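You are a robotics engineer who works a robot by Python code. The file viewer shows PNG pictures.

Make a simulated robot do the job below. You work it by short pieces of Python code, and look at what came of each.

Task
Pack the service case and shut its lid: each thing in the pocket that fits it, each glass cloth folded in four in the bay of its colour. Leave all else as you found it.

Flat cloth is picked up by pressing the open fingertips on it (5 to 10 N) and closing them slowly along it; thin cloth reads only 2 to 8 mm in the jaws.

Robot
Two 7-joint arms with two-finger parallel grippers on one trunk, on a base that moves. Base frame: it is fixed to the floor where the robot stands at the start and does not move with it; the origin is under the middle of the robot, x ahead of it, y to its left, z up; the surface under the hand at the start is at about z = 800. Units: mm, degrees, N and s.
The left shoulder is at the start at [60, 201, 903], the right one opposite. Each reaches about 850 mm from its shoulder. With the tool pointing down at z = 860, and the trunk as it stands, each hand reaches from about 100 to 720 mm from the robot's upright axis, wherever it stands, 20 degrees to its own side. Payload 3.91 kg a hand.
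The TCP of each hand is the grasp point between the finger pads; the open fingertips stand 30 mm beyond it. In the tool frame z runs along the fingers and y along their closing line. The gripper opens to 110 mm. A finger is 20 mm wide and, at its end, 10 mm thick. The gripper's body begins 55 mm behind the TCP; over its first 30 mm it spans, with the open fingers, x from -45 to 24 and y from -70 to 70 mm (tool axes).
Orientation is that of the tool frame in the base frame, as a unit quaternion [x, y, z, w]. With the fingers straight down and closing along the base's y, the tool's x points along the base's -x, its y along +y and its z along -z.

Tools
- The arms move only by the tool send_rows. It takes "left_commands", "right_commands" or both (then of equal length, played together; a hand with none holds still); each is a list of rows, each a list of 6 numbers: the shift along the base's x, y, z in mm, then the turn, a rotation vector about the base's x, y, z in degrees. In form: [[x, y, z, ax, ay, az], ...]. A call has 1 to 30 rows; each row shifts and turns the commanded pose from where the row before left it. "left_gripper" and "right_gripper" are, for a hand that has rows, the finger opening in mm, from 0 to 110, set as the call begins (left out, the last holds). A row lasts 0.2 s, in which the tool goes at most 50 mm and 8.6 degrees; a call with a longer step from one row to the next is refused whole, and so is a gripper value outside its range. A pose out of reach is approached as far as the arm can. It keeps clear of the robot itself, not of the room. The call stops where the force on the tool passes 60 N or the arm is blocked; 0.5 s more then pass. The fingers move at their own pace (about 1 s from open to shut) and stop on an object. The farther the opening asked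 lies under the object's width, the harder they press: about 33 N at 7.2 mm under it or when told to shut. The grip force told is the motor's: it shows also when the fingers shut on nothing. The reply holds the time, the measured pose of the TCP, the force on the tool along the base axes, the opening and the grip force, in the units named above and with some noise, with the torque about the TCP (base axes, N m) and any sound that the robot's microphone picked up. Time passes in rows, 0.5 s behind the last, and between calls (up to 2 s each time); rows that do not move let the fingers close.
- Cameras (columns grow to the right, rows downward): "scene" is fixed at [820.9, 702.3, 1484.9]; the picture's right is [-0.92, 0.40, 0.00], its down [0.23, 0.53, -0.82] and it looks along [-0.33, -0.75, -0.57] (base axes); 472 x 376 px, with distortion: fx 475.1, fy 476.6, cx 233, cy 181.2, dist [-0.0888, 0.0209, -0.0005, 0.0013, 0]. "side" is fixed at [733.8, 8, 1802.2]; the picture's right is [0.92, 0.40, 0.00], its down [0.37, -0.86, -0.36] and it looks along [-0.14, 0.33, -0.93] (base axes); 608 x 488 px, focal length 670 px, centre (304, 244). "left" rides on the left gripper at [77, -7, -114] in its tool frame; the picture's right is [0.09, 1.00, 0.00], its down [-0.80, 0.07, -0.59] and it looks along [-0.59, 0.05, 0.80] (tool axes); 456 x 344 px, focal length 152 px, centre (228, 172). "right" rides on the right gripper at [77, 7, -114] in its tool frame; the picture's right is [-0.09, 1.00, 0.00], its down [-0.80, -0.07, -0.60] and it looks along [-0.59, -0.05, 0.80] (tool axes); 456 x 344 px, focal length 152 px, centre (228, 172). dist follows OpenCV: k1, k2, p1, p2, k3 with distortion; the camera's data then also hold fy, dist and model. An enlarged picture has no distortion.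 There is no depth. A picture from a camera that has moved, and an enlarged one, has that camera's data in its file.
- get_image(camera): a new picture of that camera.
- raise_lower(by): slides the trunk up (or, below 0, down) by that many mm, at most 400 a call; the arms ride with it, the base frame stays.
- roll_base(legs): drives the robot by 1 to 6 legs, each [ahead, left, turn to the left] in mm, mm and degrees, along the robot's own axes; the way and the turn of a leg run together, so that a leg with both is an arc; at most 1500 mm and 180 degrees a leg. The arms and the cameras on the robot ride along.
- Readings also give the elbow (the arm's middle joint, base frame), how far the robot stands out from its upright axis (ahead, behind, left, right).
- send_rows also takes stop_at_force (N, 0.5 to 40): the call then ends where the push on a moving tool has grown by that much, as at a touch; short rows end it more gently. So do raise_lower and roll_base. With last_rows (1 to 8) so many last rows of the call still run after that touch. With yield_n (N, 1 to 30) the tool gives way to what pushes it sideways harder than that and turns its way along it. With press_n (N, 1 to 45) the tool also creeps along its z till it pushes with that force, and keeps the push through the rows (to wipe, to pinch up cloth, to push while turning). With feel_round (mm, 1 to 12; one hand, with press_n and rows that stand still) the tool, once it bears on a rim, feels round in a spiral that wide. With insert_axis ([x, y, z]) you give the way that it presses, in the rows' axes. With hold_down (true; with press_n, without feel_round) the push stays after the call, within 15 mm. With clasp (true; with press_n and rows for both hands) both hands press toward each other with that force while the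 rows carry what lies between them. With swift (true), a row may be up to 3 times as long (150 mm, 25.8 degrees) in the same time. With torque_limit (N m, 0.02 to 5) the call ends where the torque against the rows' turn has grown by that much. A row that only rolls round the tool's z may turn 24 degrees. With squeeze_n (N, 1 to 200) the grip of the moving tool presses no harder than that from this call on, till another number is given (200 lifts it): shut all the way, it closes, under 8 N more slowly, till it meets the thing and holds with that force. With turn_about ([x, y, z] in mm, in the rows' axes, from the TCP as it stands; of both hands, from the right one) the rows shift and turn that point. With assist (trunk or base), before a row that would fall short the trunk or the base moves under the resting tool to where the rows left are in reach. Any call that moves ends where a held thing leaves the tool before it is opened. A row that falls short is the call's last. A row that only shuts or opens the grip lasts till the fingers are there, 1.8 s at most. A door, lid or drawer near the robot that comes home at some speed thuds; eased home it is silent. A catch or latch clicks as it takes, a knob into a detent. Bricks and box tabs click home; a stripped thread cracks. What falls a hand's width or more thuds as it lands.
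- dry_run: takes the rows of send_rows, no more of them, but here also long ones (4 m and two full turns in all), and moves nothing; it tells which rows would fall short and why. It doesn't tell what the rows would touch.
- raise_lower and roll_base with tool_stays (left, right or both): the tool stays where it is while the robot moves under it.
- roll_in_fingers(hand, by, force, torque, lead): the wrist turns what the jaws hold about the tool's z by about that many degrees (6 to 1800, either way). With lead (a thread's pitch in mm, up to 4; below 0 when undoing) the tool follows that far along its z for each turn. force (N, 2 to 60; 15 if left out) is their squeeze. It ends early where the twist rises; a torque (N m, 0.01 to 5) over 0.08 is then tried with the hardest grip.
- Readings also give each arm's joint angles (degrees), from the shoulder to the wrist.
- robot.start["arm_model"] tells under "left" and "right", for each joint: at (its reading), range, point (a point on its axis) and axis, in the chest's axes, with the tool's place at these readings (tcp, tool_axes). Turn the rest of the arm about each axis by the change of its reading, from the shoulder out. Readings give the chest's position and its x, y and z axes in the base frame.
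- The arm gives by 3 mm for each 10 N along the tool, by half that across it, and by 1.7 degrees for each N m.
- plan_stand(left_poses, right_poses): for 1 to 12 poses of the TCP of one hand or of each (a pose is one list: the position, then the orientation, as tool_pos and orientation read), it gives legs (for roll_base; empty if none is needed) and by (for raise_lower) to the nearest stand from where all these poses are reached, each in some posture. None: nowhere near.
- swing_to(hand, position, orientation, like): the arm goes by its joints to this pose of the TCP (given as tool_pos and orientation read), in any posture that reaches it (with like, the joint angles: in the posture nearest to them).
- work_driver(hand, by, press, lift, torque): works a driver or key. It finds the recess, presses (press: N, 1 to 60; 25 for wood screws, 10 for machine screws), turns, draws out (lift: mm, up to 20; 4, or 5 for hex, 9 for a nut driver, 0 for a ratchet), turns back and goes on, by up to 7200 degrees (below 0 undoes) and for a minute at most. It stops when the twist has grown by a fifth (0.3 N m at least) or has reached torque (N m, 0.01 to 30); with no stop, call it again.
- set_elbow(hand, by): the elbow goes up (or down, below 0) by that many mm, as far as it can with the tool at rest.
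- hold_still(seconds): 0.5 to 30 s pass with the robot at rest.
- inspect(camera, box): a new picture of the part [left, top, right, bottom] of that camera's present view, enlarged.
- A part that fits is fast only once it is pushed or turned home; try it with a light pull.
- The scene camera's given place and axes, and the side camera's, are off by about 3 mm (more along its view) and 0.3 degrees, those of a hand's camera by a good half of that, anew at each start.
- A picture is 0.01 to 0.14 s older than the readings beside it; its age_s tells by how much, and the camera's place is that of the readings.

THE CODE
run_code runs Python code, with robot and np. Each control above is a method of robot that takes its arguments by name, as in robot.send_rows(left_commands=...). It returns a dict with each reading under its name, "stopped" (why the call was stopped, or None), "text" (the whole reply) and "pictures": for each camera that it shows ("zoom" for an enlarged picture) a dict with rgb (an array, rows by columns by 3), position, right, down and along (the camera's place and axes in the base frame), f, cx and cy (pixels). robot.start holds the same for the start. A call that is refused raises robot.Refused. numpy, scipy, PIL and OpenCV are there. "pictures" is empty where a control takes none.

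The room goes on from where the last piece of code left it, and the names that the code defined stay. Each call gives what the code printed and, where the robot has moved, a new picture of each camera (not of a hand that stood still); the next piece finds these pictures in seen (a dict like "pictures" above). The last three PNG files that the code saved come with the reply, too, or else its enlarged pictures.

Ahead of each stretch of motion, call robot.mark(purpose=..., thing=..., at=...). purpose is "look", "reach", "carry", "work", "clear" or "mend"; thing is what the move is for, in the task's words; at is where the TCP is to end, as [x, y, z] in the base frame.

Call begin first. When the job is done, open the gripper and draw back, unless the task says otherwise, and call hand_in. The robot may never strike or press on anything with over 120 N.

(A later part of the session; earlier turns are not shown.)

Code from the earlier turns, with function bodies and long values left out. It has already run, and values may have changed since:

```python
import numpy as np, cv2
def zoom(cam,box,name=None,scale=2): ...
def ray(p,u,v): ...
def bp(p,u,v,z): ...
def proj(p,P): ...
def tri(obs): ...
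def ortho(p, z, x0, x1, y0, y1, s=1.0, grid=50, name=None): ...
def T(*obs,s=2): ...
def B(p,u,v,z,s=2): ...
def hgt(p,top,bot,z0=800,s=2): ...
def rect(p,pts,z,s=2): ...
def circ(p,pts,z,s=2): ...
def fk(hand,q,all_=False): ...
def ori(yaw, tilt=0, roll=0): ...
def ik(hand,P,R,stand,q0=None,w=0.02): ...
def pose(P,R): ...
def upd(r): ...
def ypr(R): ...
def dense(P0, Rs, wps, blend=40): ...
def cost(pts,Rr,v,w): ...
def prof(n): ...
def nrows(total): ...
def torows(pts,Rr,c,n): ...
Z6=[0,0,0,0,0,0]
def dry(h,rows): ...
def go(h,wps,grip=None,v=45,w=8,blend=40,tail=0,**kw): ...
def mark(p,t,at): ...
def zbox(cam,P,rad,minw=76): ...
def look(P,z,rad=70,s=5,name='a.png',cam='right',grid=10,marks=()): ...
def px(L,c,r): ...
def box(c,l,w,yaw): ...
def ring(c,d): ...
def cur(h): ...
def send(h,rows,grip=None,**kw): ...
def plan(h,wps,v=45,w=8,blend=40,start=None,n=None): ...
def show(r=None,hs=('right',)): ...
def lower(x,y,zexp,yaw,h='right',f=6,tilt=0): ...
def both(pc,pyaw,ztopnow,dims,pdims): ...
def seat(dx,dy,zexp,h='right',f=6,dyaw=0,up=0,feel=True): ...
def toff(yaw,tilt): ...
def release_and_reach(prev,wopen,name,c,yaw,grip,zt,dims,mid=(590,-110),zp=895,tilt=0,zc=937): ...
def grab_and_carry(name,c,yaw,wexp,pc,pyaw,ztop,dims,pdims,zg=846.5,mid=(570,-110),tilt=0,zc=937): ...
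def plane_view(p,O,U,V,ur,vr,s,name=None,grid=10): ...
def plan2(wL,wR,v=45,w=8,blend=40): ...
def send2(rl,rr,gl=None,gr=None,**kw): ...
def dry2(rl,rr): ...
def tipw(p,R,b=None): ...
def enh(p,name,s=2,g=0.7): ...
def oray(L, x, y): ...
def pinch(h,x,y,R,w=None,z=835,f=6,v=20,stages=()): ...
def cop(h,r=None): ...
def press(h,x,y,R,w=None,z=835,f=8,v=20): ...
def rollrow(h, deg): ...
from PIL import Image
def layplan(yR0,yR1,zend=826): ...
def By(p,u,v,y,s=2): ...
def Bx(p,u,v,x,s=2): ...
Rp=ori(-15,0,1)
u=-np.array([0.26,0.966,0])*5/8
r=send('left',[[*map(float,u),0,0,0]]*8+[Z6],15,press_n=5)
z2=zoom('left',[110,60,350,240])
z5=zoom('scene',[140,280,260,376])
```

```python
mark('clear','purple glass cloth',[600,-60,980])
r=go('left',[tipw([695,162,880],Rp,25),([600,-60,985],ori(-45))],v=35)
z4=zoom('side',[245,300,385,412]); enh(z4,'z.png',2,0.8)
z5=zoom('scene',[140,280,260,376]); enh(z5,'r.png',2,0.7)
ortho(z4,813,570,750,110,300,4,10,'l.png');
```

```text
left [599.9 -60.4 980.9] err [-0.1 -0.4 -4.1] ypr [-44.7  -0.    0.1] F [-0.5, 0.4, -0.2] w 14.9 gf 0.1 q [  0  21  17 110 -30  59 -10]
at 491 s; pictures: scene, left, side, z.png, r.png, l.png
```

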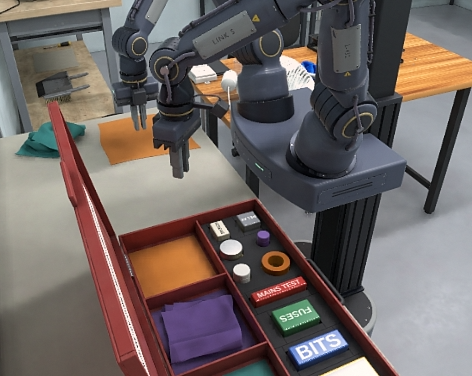

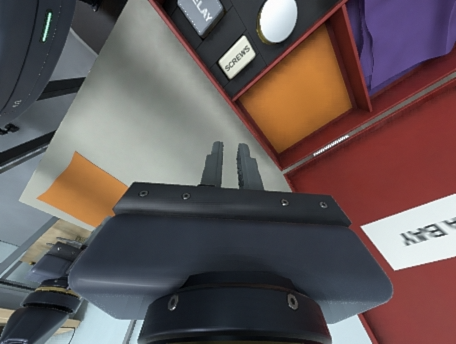

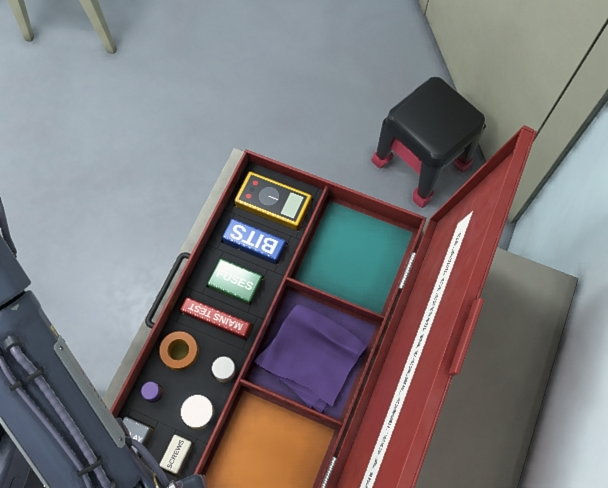

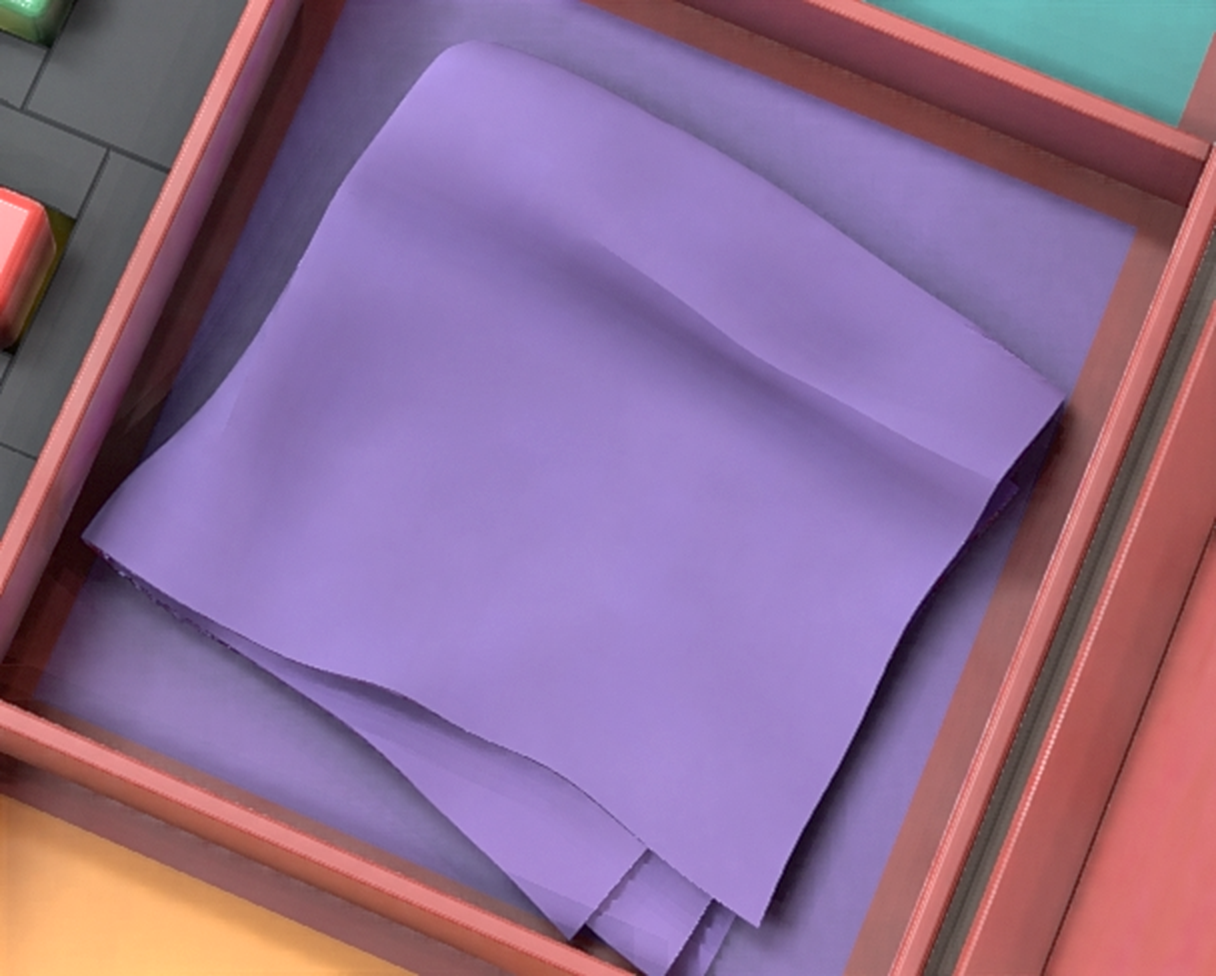

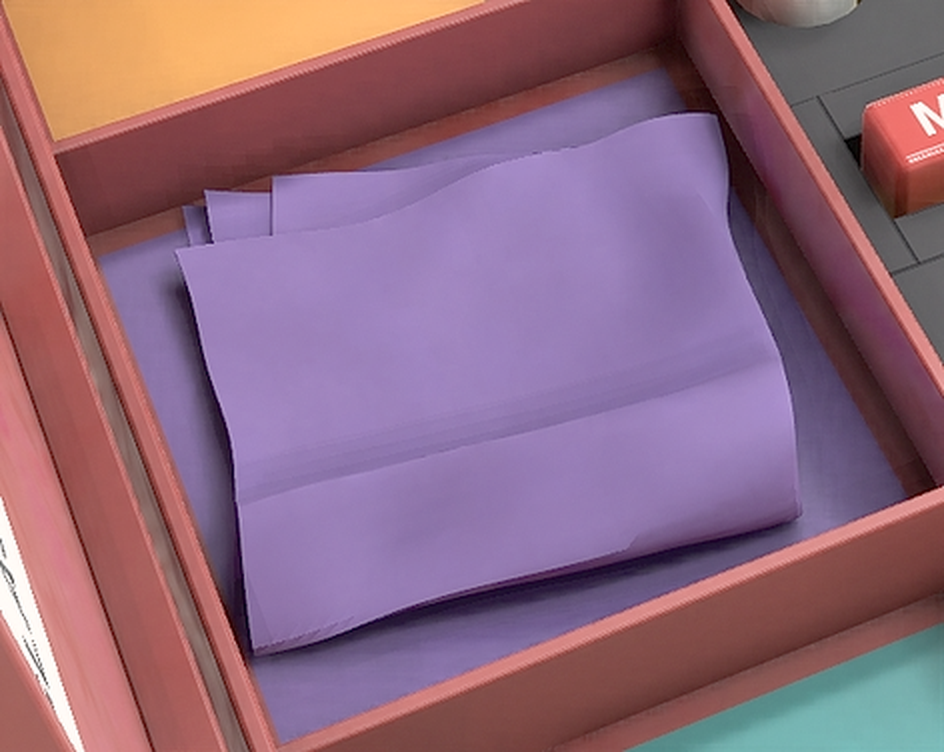

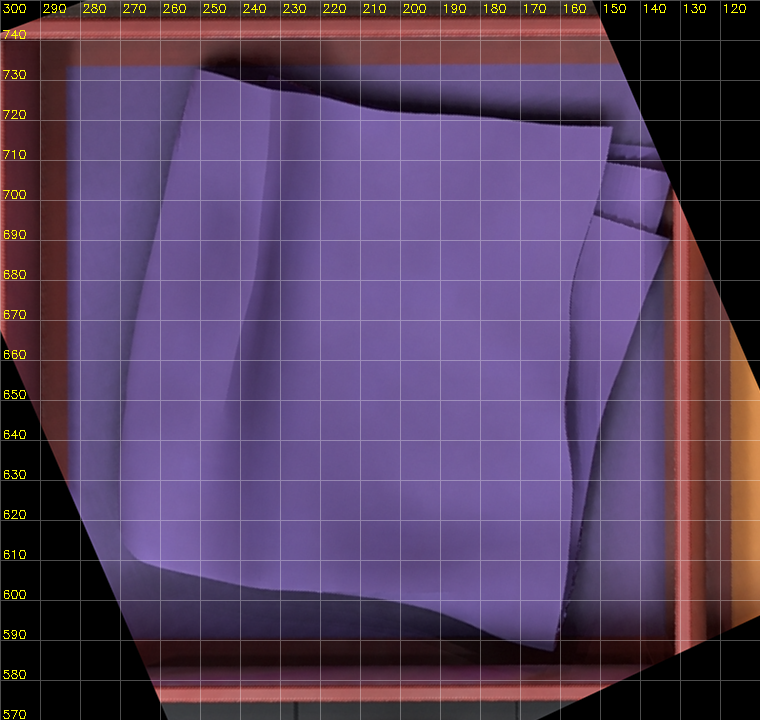

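```python
print('ridge',T((z5,238,502),(z4,1003,476)),T((z5,252,652),(z4,1064,402)))
z1=zoom('scene',[90,90,210,186]); enh(z1,'z.png',2,0.9)
pr=robot.get_image(camera='right')['pictures']['right']
a=ortho(pr,801,420,730,-670,-350,2.2,25); b=ortho(z1,801,420,730,-670,-350,2.2,25)
Image.fromarray(np.hstack([a,b])).save('l.png')
```

```text
ridge (array([727.1, 229.5, 832.1]), [array([-3. ,  0.9]), array([-3.2, -1.9])]) (array([732.1, 250.4, 810.9]), [array([-2.5,  0.8]), array([-2.6, -1.5])])
at 491 s; pictures: z.png, l.png
```

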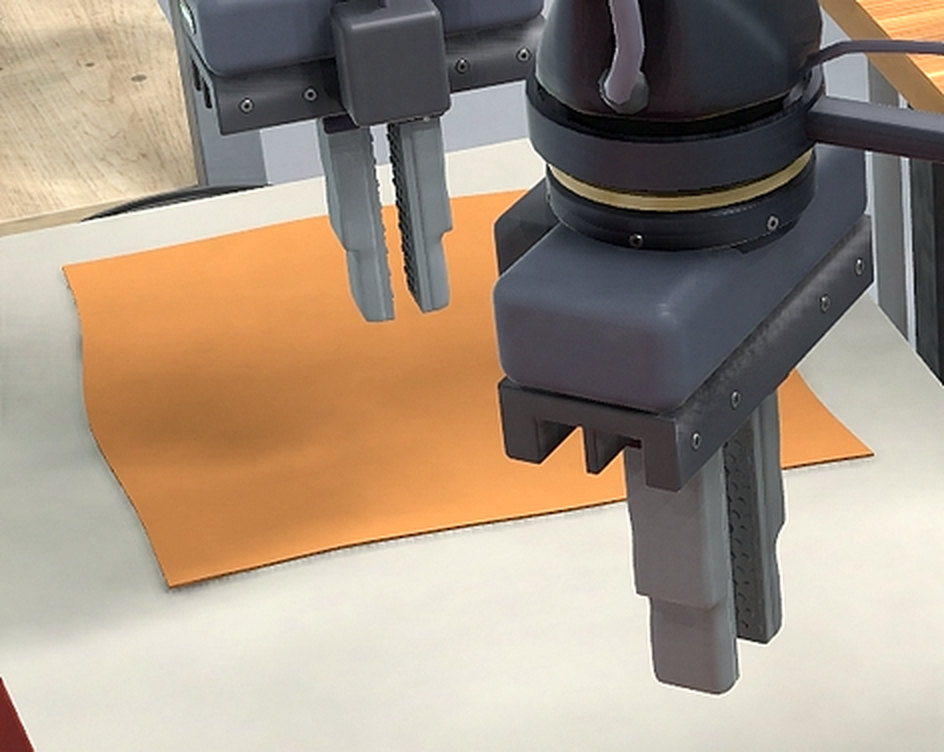

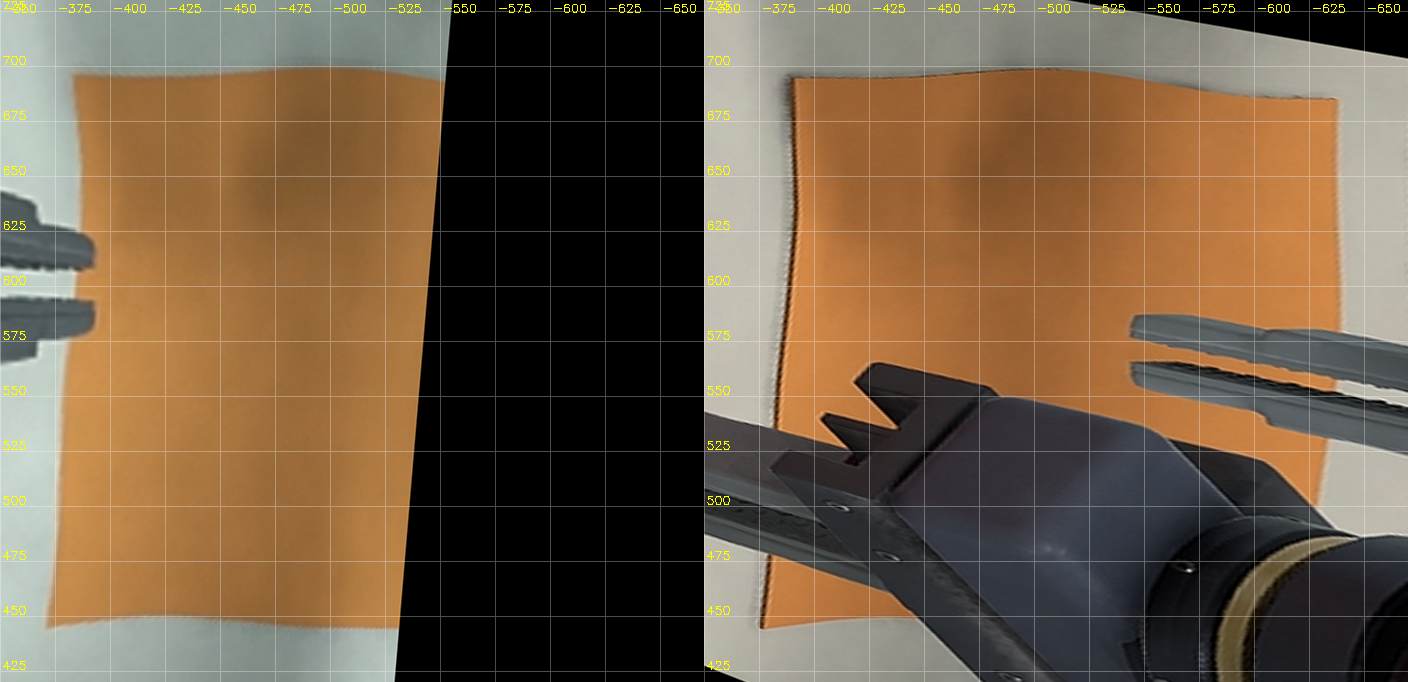

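```python
RLf=ori(-92.5); RRf=ori(87.5)
wL=[([575,-400,905],RLf,45),([571.5,-411,836],RLf)]
wR=[([562,-604,890],RRf,25),([562.5,-604,836],RRf)]
rl=plan('left',wL,v=42); rr=plan('right',wR,v=25,n=len(rl))
ok=dry2(rl,rr); print(len(rl),ok)
if ok:
    mark('reach','orange glass cloth',[562,-604,831])
    r=send2(rl,rr,40,40); show(r,('left','right'))
    r=send2([Z6]*4,[Z6]*4,press_n=7); show(r,('left','right')); print(cop('left'),cop('right'))
    pl=robot.get_image(camera='left')['pictures']['left']; pr=robot.get_image(camera='right')['pictures']['right']
    a=ortho(pl,801,420,730,-670,-350,2.2,25); b=ortho(pr,801,420,730,-670,-350,2.2,25)
    Image.fromarray(np.hstack([a,b])).save('l.png')
```

```text
12 True
left [ 572.1 -411.2  831.8] err [ 0.6 -0.2 -4.2] ypr [-92.2   0.2  -0.1] F [-0.3, 0.2, 0.0] w 40.0 gf 0.0 q [-34  72  23  79 -45  56 -14]
right [ 561.2 -604.5  834.1] err [-1.3 -0.5 -1.9] ypr [87.8  0.2  0.1] F [-0.5, 0.6, -0.7] w 40.1 gf 0.1 q [ 20  29 -12 113 -24  30 -98]
left [ 572.1 -410.9  831.4] err [0. 0. 0.] ypr [-92.2   0.2   0. ] F [1.0, -1.2, 6.3] w 40.0 gf 0.0 q [-34  72  23  79 -45  56 -14]
right [ 562.3 -602.6  832. ] err [0. 0. 0.] ypr [87.7  0.1  0.1] F [-0.8, 1.2, 9.3] w 40.1 gf 0.1 q [ 20  30 -12 113 -24  29 -98]
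(np.float64(-0.2), np.float64(4.2), np.float64(6.3)) (np.float64(1.6), np.float64(1.9), np.float64(9.3))
at 495 s; pictures: scene, right, left, side, l.png
```

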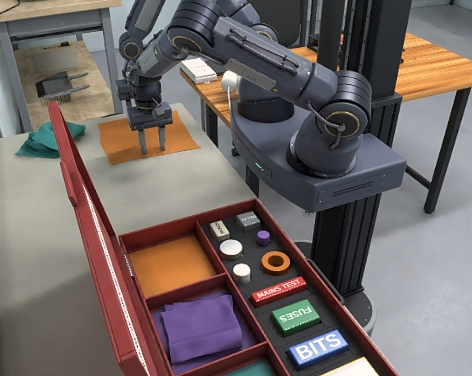

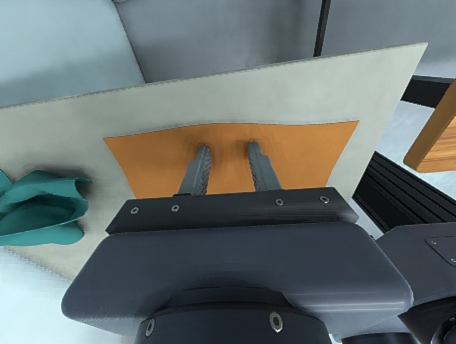

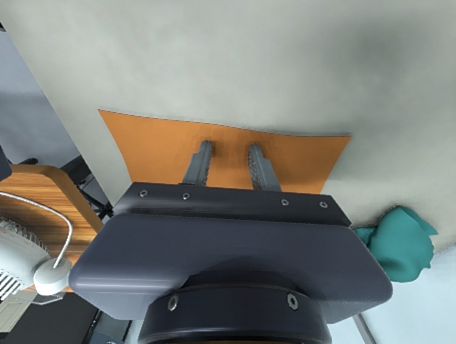

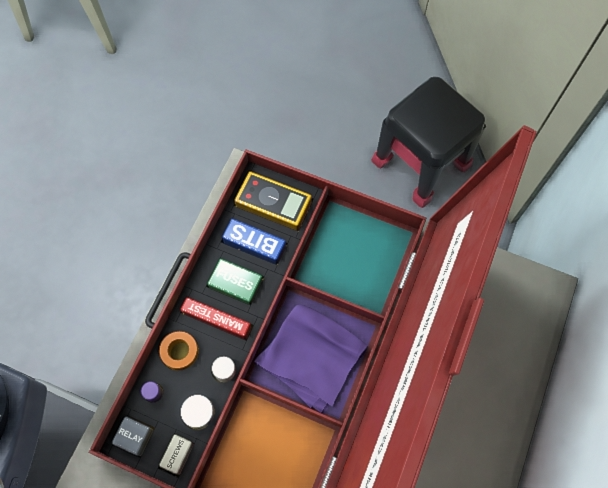

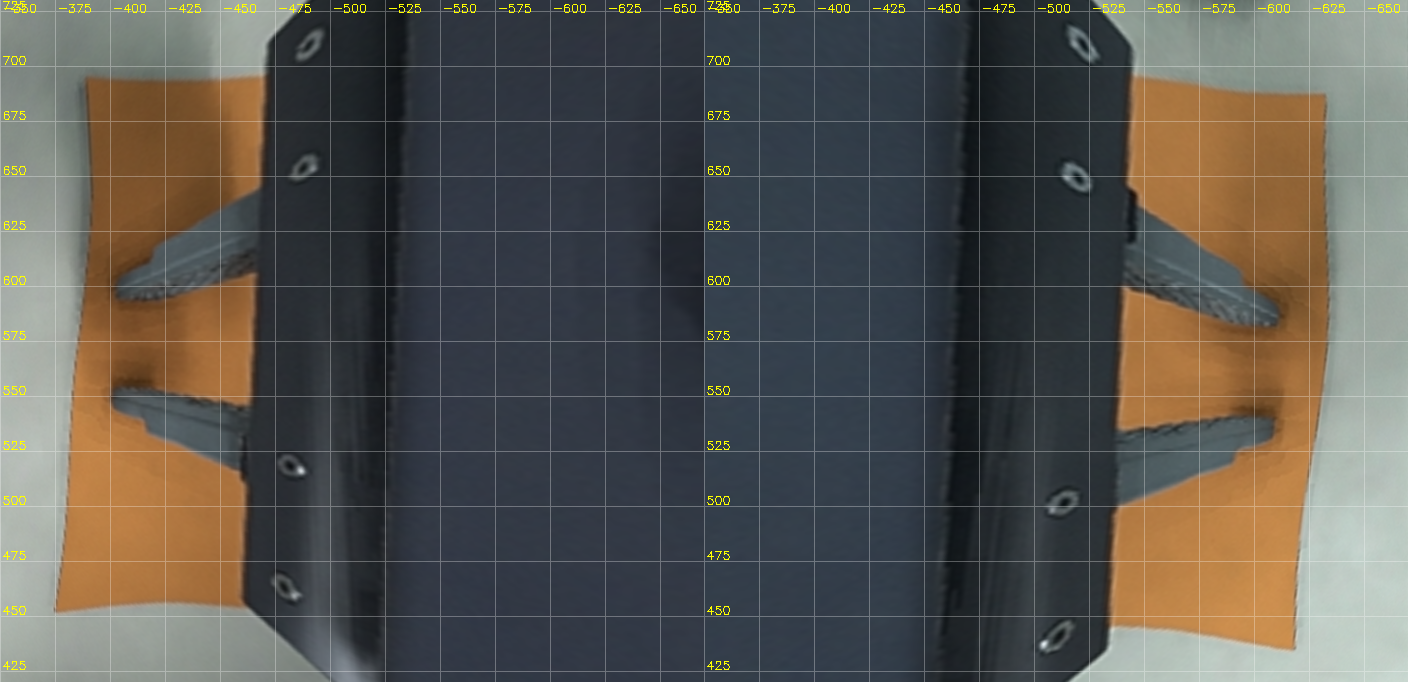

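```python
r=send2([Z6]*8,[Z6]*8,0,0,press_n=7); show(r,('left','right'))
if min(r['left_gripper_width'],r['right_gripper_width'])>1.0:
    RLf=ori(-90); RRf=ori(90)
    wL=[([576,-411,900],None,25),([590,-395,968],RLf,40),([672,-190,966],RLf)]
    wR=[([569,-602,899],None,25),([587,-586,967],RRf,40),([672,-381,965],RRf)]
    rl,rr=plan2(wL,wR,v=22)
    if dry2(rl,rr):
        mark('work','orange glass cloth',[522,-381,841])
        r=send2(rl,rr); show(r,('left','right'))
pz=zoom('scene',[85,110,235,230],'z.png')
z2=zoom('left',[170,70,290,160],'l.png')
z3=zoom('right',[170,70,290,160],'r.png')
```

```text
left [ 573.2 -410.8  830.6] err [0. 0. 0.] ypr [-92.3   0.1   0.2] F [0.1, -0.9, 5.4] w 2.6 gf 4.7 q [-34  72  23  79 -45  56 -14]
right [ 560.6 -604.3  832. ] err [0. 0. 0.] ypr [87.8 -0.  -0.1] F [0.5, -0.1, 7.4] w 2.5 gf 6.2 q [ 20  30 -12 114 -24  29 -98]
left [ 670.8 -189.7  961.6] err [-1.2  0.3 -4.4] ypr [-90.2  -0.1  -0.4] F [-1.3, 0.6, 0.6] w 2.7 gf 4.9 q [ -8  44  26  89 -39  67 -40]
right [ 672.1 -380.4  959.7] err [ 0.1  0.5 -5.3] ypr [89.5  0.1  0.1] F [-0.7, 0.6, -0.1] w 2.5 gf 6.2 q [-11  32   0  96 -24  58 -65]
at 506 s; pictures: scene, right, left, side, z.png, l.png, r.png
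```

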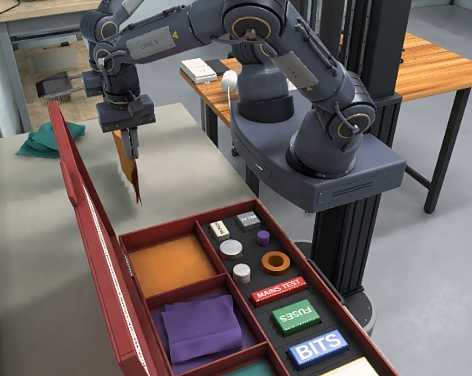

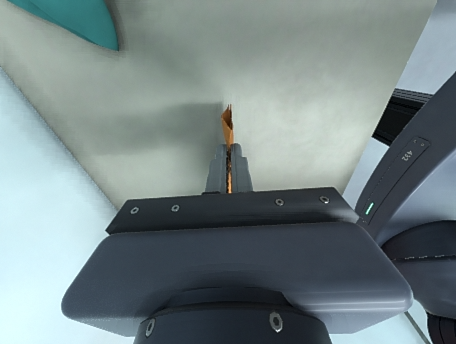

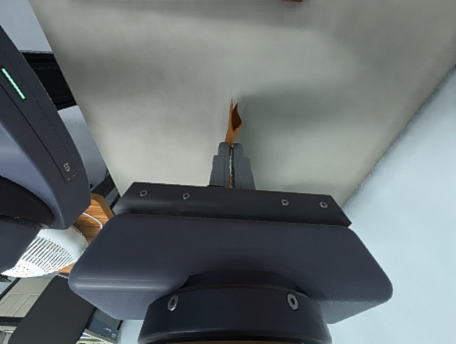

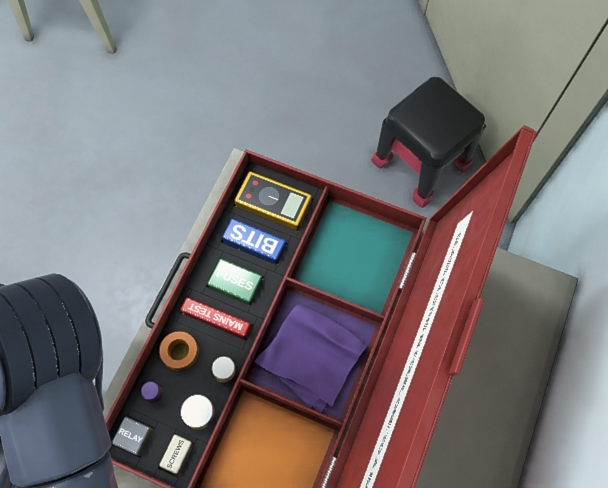

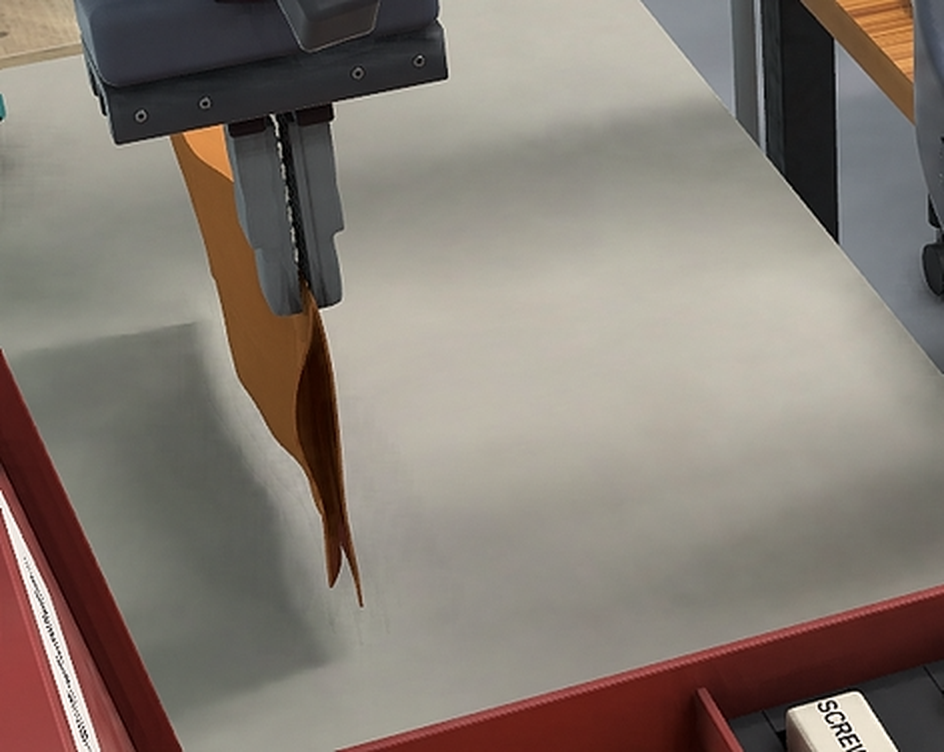

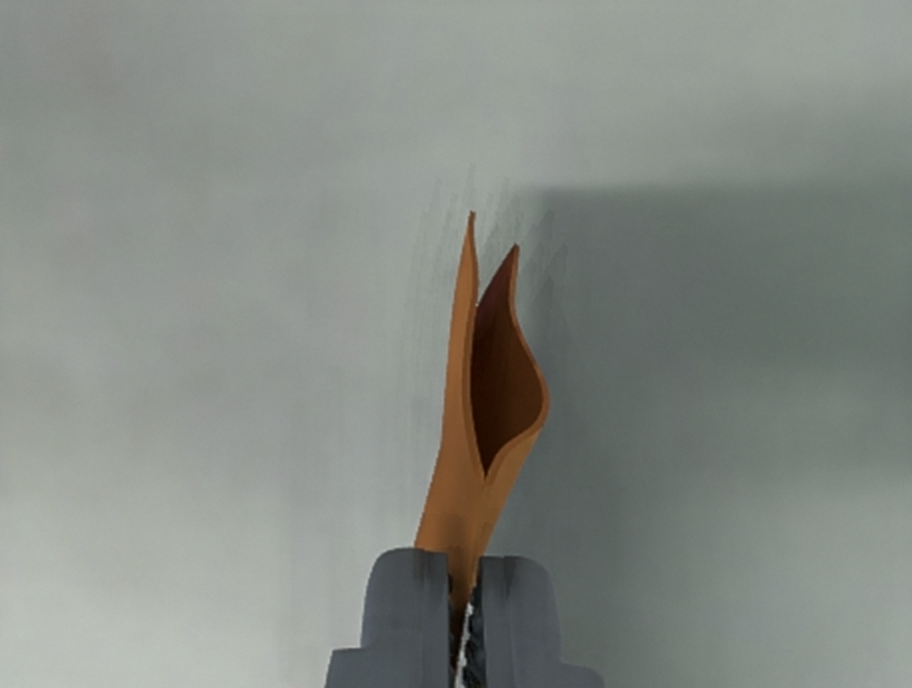

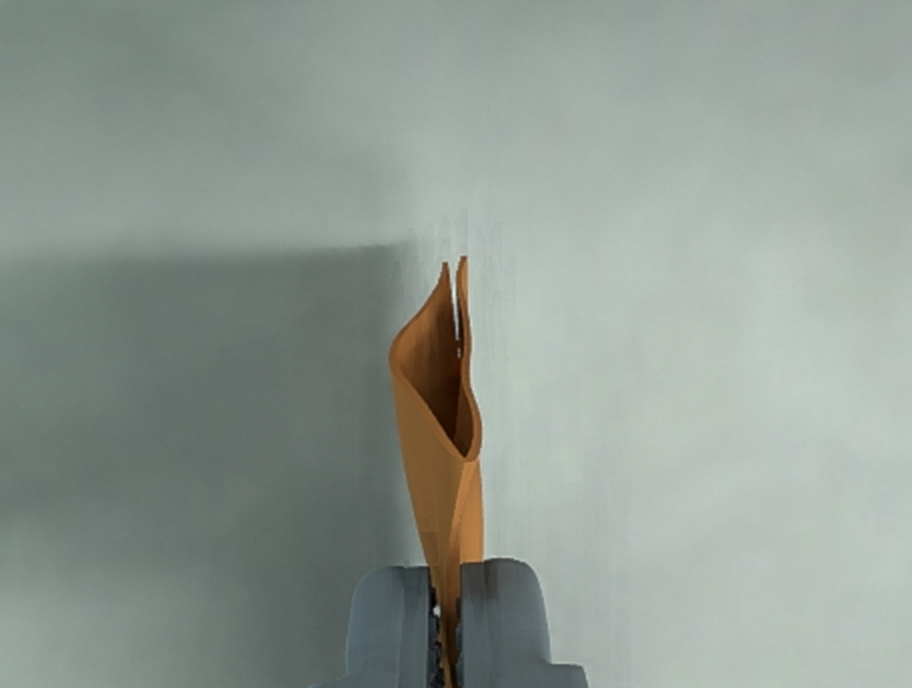

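```python
wL=[([652,-190,936],None,12),([606,-190,913],None,20),([566,-190,886],None,20),([528,-190,843],None)]
wR=[([w[0][0],-381,w[0][2]],)+w[1:] for w in wL]
rl,rr=plan2(wL,wR,v=14)
r=send2(rl,rr); show(r,('left','right'))
z1=zoom('scene',[115,125,235,221],'a.png')
mark('clear','orange glass cloth',[600,-480,950])
wL=[([523,-190,890],None,20),([545,-240,925],ori(-45))]
wR=[([523,-381,890],None,20),([600,-490,960],ori(110))]
rl,rr=plan2(wL,wR,v=26)
r=send2([Z6]*2+rl,[Z6]*2+rr,40,40); show(r,('left','right'))
z1=zoom('scene',[115,125,235,221],'z.png')
pl=robot.get_image(camera='left')['pictures']['left']
a=ortho(pl,804,480,680,-440,-130,2.4,25); c=ortho(z1,804,480,680,-440,-130,2.4,25)
Image.fromarray(np.vstack([a,c])).save('l.png')
```

```text
left [ 527.3 -190.6  840.2] err [-0.7 -0.6 -2.8] ypr [-90.2   0.1  -0.4] F [0.1, -0.2, 0.3] w 2.7 gf 5.5 q [-16  47  17 121 -54  38 -11]
right [ 528.6 -379.   839.7] err [ 0.6  2.  -3.3] ypr [89.5  0.   0.1] F [0.4, 1.1, 0.4] w 2.5 gf 6.1 q [-17  35 -11 130 -38  23 -46]
left [ 543.4 -240.3  922.1] err [-1.6 -0.3 -2.9] ypr [-45.2  -0.2  -0.3] F [0.3, 0.1, -0.2] w 39.9 gf 0.1 q [-26  40  16 110 -34  50  21]
right [ 600.5 -490.   958. ] err [ 0.5 -0.  -2. ] ypr [109.7  -0.1  -0.2] F [0.6, 0.7, -0.1] w 39.6 gf 0.2 q [  4  18   0 111 -26  52 -98]
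at 514 s; pictures: scene, right, left, side, a.png, z.png, l.png
```

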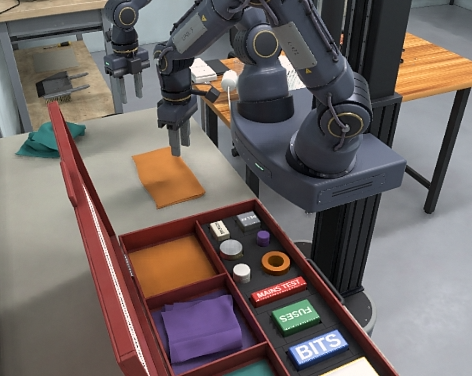

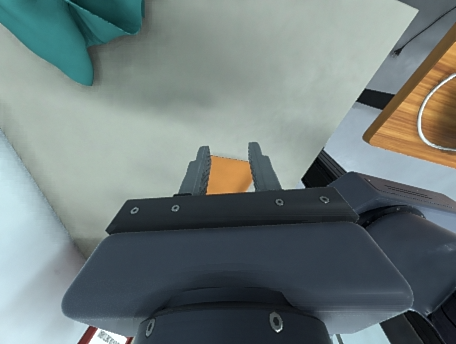

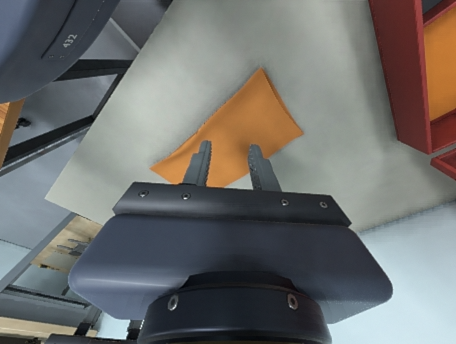

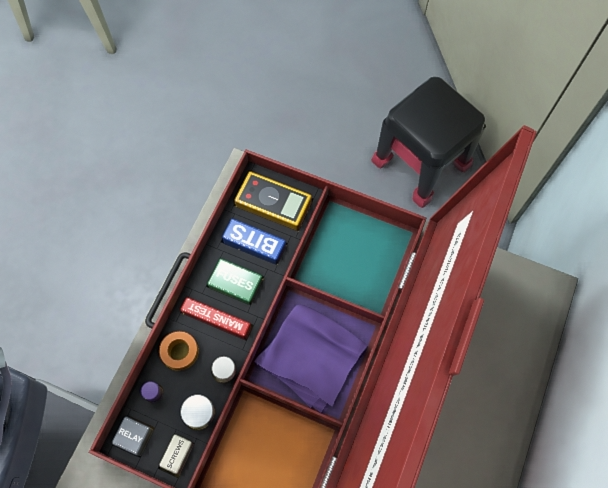

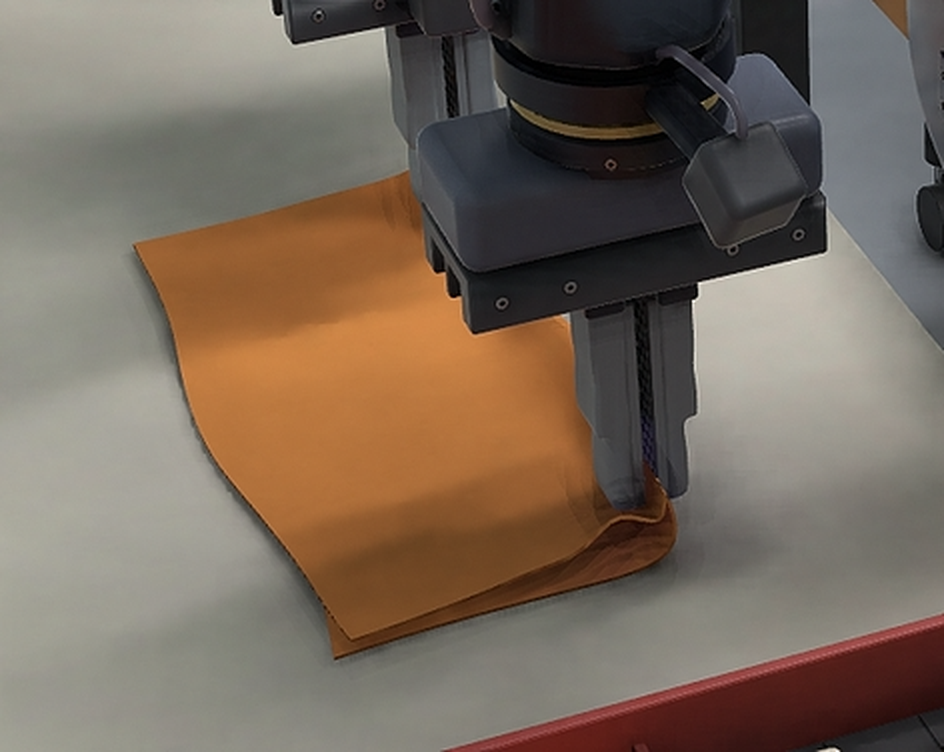

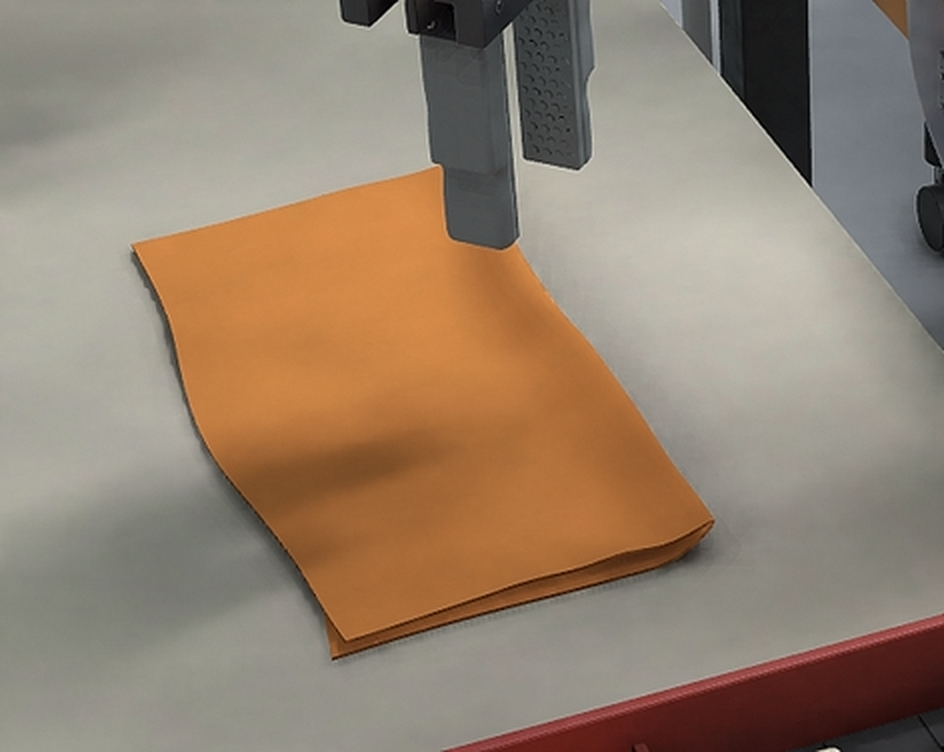

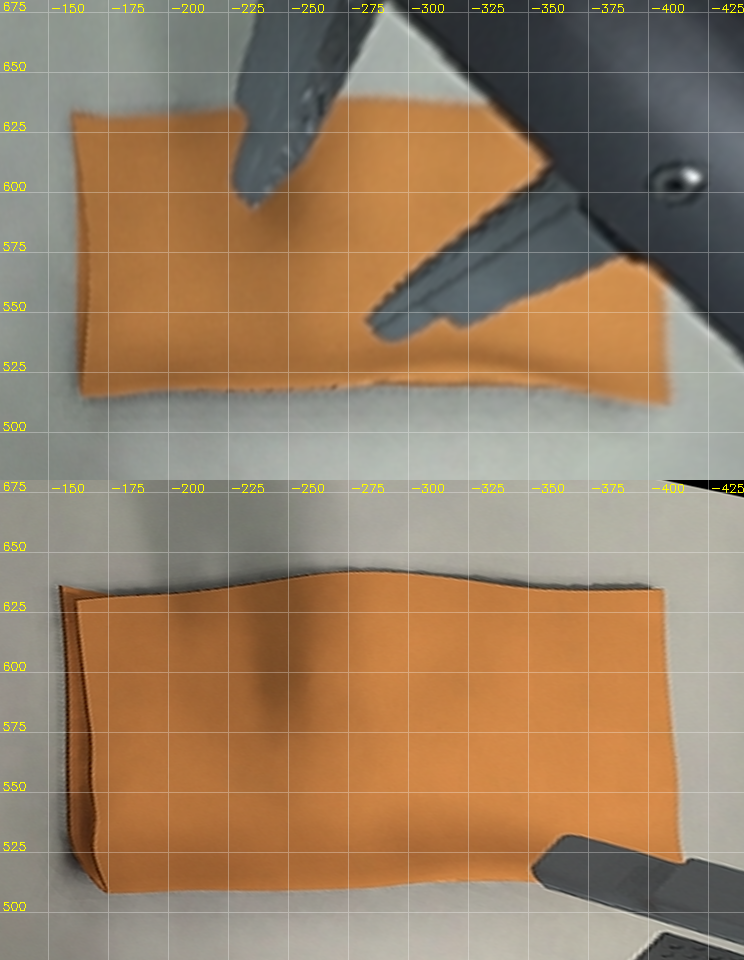

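```python
R2=ori(0)
mark('reach','orange glass cloth',[570,-283.5,833])
r=go('left',[([570,-284,880],R2,25),([570,-284,838],R2)],grip=68,v=28)
r=send('left',[Z6]*4,press_n=9); show(r,('left',)); print(cop('left'))
pl=robot.get_image(camera='left')['pictures']['left']
a=ortho(pl,804,480,680,-440,-130,2.8,25,'l.png')
```

```text
left [ 569.8 -283.9  835.8] err [-0.1  0.1 -2.2] ypr [-0.2 -0.2  0. ] F [-0.5, -0.6, 0.9] w 68.0 gf 0.1 q [-36  56   2 102 -29  38  62]
left [ 569.2 -283.6  832.1] err [0. 0. 0.] ypr [-0.2 -0.1 -0.1] F [1.3, 1.5, 10.3] w 68.0 gf 0.0 q [-36  57   2 102 -29  38  63]
(np.float64(-4.3), np.float64(2.7), np.float64(10.3))
at 518 s; pictures: scene, left, side, l.png
```

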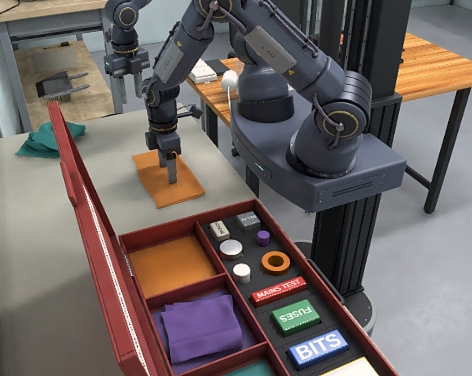

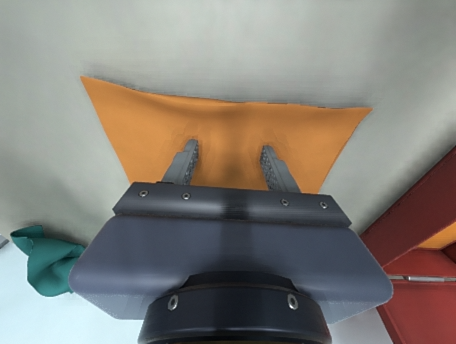

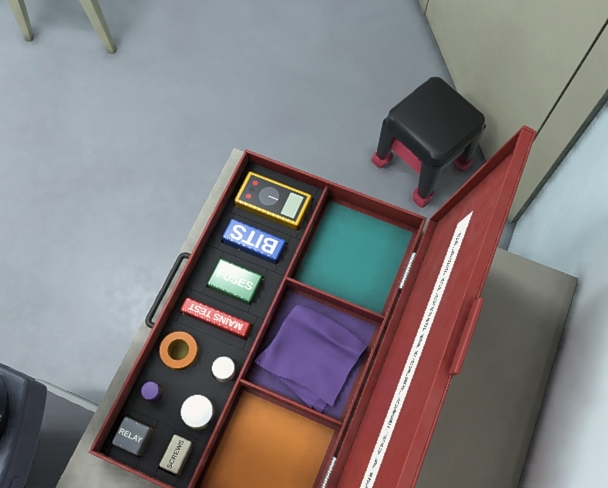

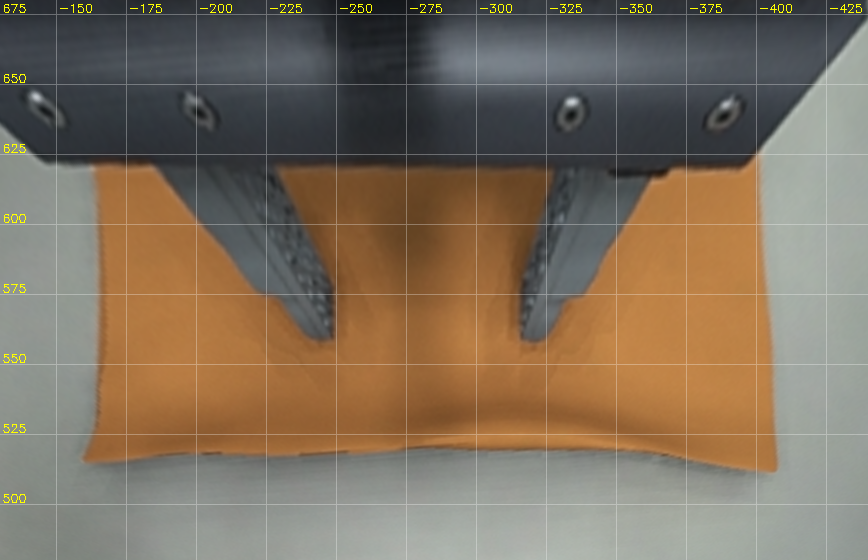

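```python
mark('work','orange glass cloth',[570,-283.5,833])
r=send('left',[Z6]*3,44,press_n=9); show(r,('left',)); print(cop('left'))
z1=zoom('scene',[120,135,220,215]); enh(z1,'z.png',2,1)
z2=zoom('left',[70,50,390,220]); enh(z2,'l.png',2,1)
```

```text
left [ 569.4 -282.6  831.9] err [0. 0. 0.] ypr [-0.   0.2 -0.2] F [0.4, -0.5, 10.3] w 43.6 gf 1.3 q [-37  57   1 102 -29  37  63]
(np.float64(11.3), np.float64(3.2), np.float64(10.3))
at 520 s; pictures: scene, left, side, z.png, l.png
```

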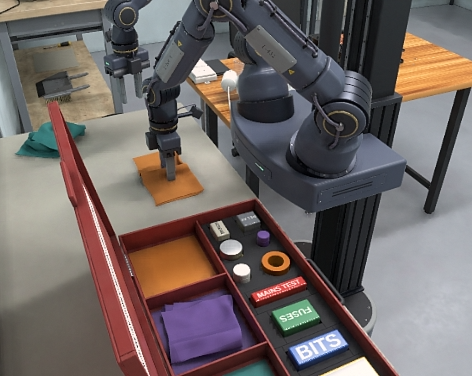

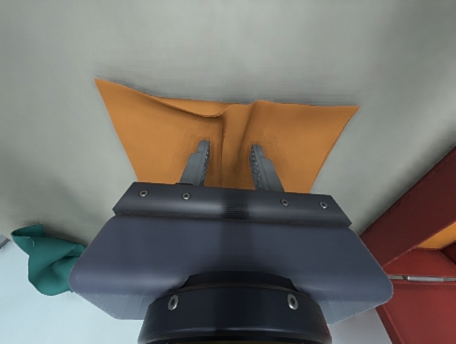

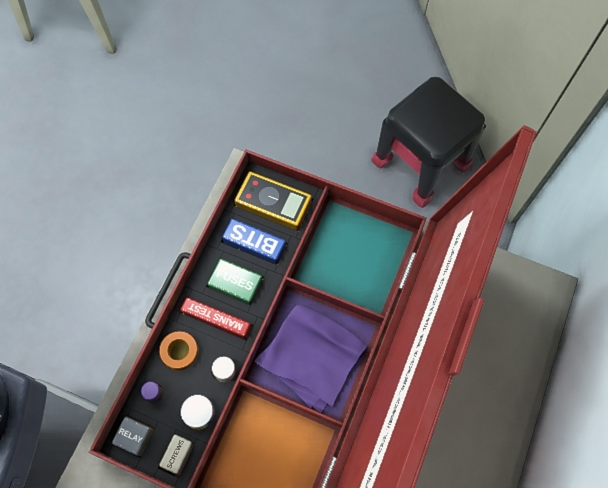

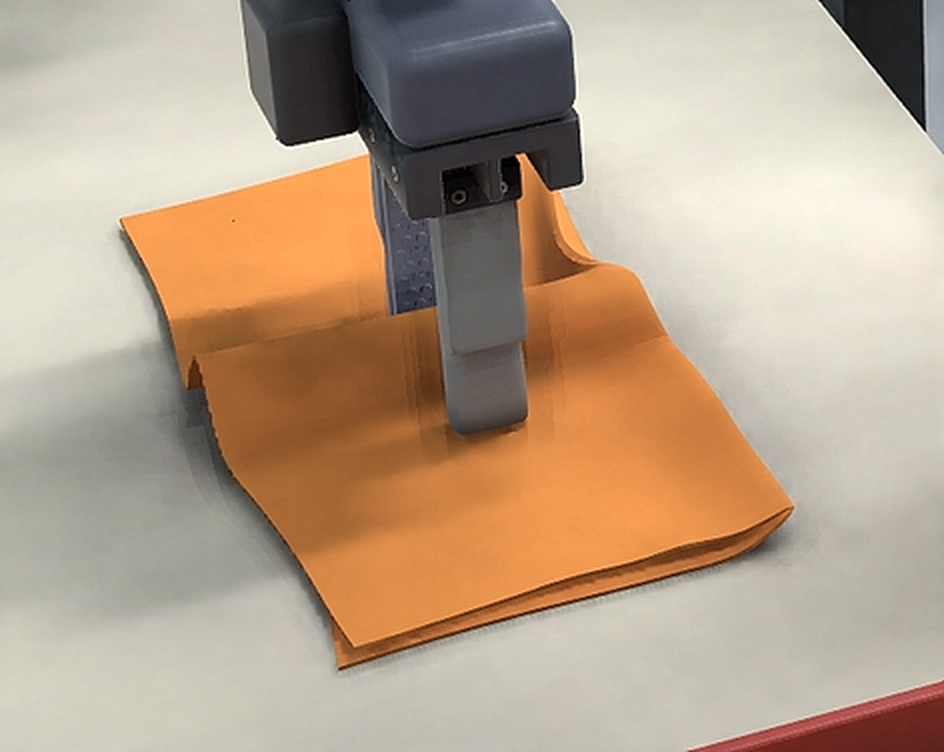

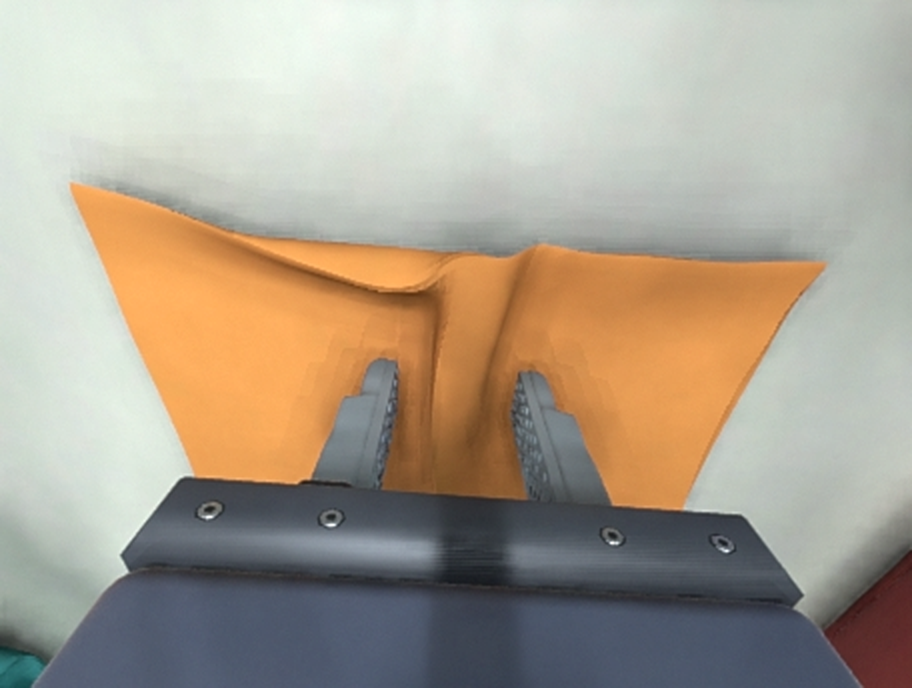

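```python
r=send('left',[Z6]*3,22,press_n=8)
r=send('left',[Z6]*3,0,press_n=7); show(r,('left',))
z1=zoom('scene',[120,135,220,215]); enh(z1,'a.png',2,1)
if r['left_gripper_width']>3:
    mark('carry','orange glass cloth',[656,88,850])
    r=go('left',[([570,-283,900],None,15),([590,-255,985],ori(0))],v=16)
z1=zoom('scene',[110,100,230,196]); enh(z1,'z.png',2,1)
z2=zoom('left',[150,70,310,190]); enh(z2,'l.png',2,0.9)
```

```text
left [ 569.9 -284.   832.7] err [0. 0. 0.] ypr [-0.2  0.1 -0.5] F [0.3, -0.8, 7.0] w 10.0 gf 31.1 q [-36  57   2 102 -29  37  63]
left [ 588.2 -253.7  981.5] err [-1.8  1.3 -3.5] ypr [-0.1 -0.2  0.3] F [0.0, 0.0, -0.7] w 9.3 gf 30.1 q [-34  38   6  98 -22  60  53]
at 526 s; pictures: scene, left, side, a.png, z.png, l.png
```

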